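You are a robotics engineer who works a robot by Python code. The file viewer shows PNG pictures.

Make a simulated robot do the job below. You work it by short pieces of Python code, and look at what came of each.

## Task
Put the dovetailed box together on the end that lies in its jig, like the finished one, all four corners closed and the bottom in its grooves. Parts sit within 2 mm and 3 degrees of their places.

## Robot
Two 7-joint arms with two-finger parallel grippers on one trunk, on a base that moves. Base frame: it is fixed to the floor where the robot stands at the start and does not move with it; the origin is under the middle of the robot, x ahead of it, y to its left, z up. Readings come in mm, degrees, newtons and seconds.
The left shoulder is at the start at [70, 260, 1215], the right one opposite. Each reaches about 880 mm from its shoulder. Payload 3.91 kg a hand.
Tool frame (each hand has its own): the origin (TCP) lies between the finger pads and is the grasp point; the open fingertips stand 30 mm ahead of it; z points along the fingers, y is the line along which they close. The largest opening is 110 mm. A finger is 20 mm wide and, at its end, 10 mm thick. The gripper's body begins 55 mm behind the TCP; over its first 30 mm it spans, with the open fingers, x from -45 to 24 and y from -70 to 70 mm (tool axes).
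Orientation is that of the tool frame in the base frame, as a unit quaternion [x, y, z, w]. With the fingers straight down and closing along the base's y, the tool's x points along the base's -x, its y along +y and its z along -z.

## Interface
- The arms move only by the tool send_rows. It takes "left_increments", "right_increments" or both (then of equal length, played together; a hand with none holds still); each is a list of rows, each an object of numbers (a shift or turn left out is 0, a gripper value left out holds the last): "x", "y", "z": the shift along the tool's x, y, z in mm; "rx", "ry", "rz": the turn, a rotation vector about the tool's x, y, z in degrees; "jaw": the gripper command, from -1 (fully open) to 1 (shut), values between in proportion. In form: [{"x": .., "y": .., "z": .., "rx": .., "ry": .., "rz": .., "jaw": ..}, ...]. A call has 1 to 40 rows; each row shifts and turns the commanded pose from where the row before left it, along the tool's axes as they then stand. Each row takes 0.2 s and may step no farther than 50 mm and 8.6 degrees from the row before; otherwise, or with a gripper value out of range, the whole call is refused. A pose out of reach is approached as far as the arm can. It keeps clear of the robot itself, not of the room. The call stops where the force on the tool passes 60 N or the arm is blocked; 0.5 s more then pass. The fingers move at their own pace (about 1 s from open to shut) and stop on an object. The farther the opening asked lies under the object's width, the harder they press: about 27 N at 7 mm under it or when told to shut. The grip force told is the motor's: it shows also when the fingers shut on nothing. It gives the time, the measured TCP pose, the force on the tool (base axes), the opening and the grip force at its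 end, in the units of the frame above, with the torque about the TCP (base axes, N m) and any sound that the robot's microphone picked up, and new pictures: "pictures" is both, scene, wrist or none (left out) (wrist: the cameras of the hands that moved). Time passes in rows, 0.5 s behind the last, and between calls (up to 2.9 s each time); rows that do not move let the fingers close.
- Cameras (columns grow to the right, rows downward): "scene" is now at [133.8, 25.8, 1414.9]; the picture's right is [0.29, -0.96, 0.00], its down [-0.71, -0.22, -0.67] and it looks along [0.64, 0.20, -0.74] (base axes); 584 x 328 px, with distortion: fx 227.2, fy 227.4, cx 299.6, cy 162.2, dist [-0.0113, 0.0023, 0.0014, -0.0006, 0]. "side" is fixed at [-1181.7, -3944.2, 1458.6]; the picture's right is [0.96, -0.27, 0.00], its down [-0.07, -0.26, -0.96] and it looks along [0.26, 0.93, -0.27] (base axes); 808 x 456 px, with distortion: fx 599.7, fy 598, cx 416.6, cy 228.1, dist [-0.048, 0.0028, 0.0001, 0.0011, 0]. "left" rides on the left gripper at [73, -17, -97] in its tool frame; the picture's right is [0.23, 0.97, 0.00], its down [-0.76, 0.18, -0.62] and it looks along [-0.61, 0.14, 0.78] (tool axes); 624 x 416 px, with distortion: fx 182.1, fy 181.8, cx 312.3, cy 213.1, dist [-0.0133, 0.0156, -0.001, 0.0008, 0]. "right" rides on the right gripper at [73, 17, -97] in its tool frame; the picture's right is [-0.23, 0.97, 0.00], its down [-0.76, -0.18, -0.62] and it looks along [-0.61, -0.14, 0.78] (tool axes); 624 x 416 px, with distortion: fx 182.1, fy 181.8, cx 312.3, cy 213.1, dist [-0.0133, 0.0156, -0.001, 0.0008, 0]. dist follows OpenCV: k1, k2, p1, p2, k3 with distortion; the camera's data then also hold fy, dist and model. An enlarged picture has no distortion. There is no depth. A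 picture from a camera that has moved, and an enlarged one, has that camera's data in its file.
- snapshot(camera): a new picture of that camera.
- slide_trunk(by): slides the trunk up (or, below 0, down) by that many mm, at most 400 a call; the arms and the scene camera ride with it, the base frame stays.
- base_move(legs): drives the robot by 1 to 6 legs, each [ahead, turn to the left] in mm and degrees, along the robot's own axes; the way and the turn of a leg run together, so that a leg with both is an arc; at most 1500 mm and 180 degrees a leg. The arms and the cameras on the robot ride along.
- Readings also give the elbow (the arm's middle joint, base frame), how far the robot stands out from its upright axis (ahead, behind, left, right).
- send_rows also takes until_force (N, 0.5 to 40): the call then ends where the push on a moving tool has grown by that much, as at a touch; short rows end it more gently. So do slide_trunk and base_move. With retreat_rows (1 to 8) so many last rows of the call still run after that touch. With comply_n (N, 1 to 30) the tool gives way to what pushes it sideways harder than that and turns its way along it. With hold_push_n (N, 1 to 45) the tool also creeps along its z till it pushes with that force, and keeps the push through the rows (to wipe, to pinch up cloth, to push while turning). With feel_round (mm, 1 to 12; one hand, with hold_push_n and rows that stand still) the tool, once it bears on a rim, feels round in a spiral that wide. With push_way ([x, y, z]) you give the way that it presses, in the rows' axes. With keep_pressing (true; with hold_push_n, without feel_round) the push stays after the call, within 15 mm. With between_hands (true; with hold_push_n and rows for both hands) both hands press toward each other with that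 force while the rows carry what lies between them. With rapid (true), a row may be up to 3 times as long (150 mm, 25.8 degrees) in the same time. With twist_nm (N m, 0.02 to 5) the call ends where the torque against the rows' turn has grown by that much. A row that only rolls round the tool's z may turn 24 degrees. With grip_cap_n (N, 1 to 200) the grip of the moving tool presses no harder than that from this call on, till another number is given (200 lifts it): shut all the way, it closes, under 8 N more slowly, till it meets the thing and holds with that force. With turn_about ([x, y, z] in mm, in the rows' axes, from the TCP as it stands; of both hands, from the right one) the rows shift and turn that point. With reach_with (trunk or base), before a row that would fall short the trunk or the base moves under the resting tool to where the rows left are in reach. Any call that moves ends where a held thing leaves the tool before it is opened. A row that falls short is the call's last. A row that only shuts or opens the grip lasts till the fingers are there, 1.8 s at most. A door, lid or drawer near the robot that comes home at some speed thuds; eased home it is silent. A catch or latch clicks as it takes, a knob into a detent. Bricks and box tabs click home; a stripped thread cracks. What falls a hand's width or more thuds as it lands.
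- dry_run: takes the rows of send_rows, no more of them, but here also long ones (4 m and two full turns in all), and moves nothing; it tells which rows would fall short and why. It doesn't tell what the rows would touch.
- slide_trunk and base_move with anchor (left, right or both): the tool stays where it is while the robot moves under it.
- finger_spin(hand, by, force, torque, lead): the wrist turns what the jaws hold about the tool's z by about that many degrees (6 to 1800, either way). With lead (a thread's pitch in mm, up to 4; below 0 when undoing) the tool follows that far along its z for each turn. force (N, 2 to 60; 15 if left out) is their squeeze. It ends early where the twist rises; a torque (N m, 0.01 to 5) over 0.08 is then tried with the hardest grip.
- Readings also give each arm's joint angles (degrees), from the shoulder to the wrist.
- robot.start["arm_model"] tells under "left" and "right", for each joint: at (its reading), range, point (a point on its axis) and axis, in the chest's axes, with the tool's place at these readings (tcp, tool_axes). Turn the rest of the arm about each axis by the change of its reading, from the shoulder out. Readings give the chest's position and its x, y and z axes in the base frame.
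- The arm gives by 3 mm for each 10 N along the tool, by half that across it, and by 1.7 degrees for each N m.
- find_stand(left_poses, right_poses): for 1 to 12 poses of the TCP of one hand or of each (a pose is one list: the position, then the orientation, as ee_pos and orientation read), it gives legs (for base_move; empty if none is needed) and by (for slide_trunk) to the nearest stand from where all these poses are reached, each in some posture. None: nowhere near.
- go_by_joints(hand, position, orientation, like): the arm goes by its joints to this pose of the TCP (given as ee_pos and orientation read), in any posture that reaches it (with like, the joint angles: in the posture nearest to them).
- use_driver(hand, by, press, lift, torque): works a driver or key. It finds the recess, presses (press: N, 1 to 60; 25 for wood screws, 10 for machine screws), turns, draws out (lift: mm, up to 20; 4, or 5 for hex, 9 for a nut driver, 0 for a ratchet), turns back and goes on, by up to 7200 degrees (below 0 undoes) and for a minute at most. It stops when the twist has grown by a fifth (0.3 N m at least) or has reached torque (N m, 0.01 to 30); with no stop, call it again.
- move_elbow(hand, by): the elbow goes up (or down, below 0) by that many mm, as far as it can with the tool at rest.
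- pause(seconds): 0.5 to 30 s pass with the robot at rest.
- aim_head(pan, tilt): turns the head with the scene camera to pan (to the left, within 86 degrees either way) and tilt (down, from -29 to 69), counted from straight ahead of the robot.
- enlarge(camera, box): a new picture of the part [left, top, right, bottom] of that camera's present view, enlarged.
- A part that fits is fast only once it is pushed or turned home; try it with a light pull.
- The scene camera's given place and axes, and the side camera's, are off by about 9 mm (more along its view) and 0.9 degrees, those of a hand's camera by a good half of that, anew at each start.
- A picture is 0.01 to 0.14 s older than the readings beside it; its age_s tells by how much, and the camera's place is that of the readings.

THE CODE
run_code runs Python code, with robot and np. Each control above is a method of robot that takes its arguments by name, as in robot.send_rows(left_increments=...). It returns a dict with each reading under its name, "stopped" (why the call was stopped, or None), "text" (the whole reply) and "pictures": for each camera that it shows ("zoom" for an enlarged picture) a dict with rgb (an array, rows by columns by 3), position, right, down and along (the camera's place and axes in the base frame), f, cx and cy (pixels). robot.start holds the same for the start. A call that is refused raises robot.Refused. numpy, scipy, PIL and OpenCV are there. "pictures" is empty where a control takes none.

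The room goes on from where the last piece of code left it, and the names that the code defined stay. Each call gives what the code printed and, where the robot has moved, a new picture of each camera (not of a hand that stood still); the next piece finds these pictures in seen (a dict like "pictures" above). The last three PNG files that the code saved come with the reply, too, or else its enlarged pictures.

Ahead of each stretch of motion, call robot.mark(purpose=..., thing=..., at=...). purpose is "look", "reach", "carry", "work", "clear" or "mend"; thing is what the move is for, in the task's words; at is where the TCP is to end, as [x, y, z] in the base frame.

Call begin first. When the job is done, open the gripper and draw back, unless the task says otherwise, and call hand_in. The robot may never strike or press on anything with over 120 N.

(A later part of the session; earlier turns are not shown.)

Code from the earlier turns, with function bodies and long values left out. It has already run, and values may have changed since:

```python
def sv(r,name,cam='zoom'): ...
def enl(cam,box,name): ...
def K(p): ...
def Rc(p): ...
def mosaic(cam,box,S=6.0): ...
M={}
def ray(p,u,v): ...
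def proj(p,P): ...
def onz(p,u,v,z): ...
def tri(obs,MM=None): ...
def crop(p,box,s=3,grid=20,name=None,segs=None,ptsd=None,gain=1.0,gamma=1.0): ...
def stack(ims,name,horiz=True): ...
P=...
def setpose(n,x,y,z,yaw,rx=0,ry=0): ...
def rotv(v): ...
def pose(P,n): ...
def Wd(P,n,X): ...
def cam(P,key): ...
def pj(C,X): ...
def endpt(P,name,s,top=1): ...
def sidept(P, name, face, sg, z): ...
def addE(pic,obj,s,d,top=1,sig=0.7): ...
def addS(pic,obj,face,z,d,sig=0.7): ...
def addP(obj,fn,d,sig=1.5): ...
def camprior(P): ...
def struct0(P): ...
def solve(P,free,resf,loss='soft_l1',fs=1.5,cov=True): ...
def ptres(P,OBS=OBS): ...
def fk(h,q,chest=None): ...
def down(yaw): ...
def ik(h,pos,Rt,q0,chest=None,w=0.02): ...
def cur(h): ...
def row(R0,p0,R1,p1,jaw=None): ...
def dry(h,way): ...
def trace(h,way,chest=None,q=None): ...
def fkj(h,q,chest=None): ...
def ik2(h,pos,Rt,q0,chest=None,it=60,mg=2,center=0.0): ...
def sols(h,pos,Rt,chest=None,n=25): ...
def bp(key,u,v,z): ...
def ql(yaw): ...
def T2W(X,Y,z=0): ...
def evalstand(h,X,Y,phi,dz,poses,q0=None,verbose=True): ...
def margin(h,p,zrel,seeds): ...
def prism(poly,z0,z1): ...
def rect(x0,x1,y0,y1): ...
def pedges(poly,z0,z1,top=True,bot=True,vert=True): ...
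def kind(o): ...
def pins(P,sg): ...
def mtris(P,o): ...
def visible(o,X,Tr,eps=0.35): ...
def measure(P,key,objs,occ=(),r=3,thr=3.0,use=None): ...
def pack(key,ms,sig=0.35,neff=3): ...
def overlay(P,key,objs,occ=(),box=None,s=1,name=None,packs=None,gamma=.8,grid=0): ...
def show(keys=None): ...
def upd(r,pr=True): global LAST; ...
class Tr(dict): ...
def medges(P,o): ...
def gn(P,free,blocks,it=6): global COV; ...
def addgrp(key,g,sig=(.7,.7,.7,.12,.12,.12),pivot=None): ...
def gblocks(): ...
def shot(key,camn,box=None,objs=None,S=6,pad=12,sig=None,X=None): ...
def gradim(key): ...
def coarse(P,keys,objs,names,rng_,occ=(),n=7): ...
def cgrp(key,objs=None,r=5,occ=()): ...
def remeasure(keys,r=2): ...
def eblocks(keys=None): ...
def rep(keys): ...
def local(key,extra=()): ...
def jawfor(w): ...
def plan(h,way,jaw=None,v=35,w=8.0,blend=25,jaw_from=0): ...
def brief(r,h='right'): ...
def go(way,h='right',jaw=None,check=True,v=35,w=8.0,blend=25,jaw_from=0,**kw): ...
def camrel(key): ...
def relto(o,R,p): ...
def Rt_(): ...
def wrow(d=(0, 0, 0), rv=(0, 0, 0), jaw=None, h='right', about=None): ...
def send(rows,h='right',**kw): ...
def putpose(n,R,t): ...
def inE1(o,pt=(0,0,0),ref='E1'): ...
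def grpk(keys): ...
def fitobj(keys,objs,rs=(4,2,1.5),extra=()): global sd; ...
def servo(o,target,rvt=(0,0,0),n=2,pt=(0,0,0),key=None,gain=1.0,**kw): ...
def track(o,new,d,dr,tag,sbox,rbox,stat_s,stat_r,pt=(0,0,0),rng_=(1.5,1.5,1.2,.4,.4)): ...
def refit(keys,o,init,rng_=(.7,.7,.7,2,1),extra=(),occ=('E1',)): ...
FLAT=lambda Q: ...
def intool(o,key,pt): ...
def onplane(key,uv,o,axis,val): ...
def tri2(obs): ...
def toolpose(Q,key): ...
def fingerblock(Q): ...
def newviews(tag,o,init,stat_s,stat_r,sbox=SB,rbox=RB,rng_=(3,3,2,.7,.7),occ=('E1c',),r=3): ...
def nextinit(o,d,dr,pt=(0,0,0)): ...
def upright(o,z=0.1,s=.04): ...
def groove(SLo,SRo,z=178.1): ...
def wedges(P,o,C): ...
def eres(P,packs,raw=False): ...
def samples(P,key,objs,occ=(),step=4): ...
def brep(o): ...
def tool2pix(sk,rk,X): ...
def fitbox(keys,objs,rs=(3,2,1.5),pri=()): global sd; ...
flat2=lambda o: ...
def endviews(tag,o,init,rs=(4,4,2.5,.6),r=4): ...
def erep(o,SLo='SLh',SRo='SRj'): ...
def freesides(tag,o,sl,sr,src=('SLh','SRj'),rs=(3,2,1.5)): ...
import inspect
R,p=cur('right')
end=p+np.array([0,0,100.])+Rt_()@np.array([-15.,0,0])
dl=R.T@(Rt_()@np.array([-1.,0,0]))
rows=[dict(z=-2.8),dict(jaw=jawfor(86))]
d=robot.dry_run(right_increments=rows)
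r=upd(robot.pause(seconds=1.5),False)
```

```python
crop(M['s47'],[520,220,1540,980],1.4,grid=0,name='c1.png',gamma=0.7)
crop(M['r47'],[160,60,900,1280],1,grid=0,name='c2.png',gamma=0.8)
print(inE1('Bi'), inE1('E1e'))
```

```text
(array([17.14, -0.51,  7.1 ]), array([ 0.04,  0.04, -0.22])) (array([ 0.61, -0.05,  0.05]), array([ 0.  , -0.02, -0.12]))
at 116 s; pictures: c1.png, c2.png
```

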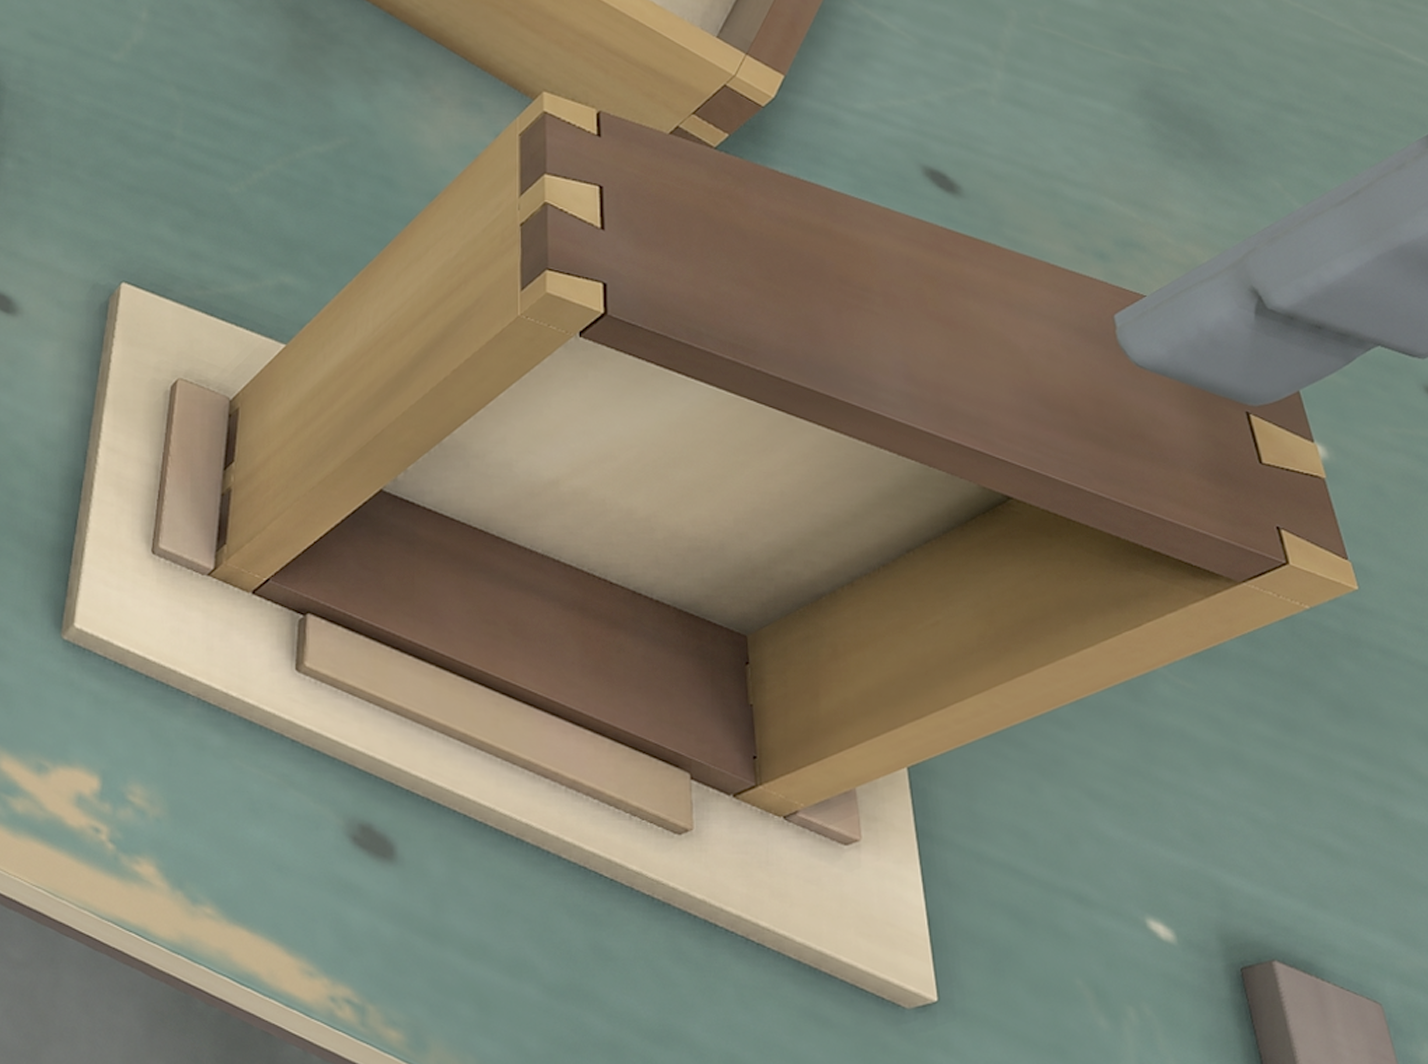

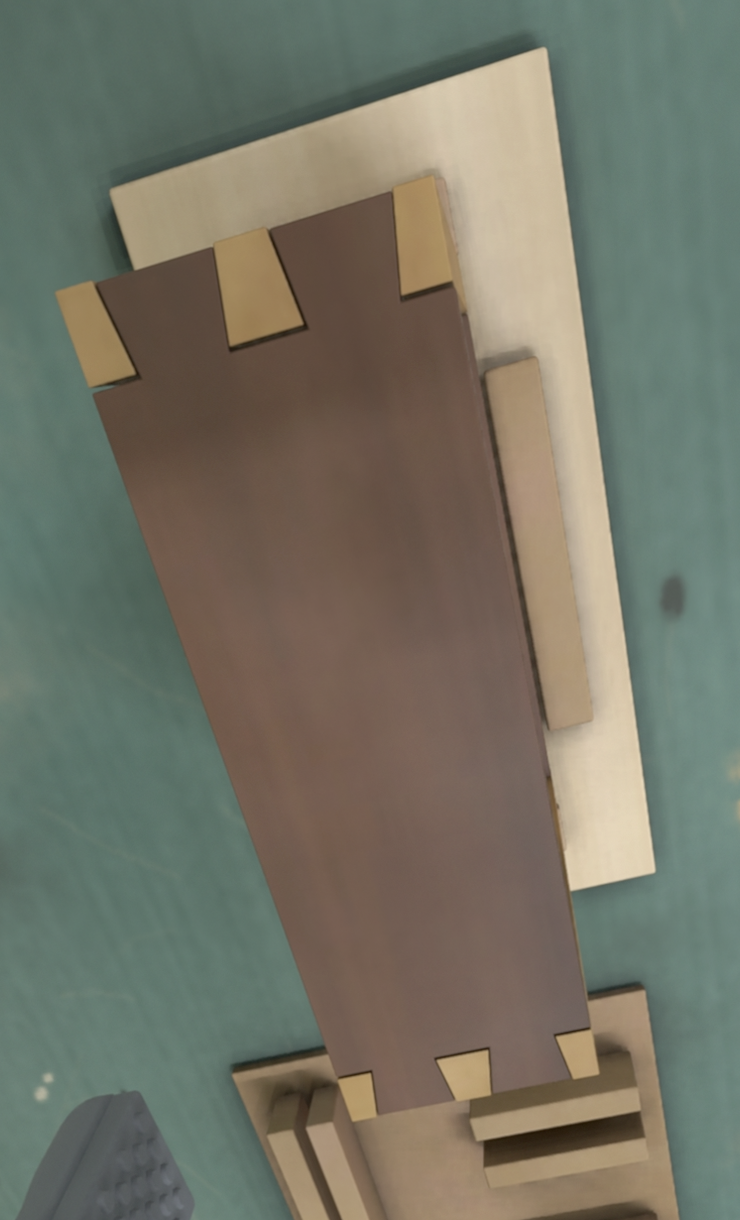

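Request:
hand_in()

```text
Handed in.
```

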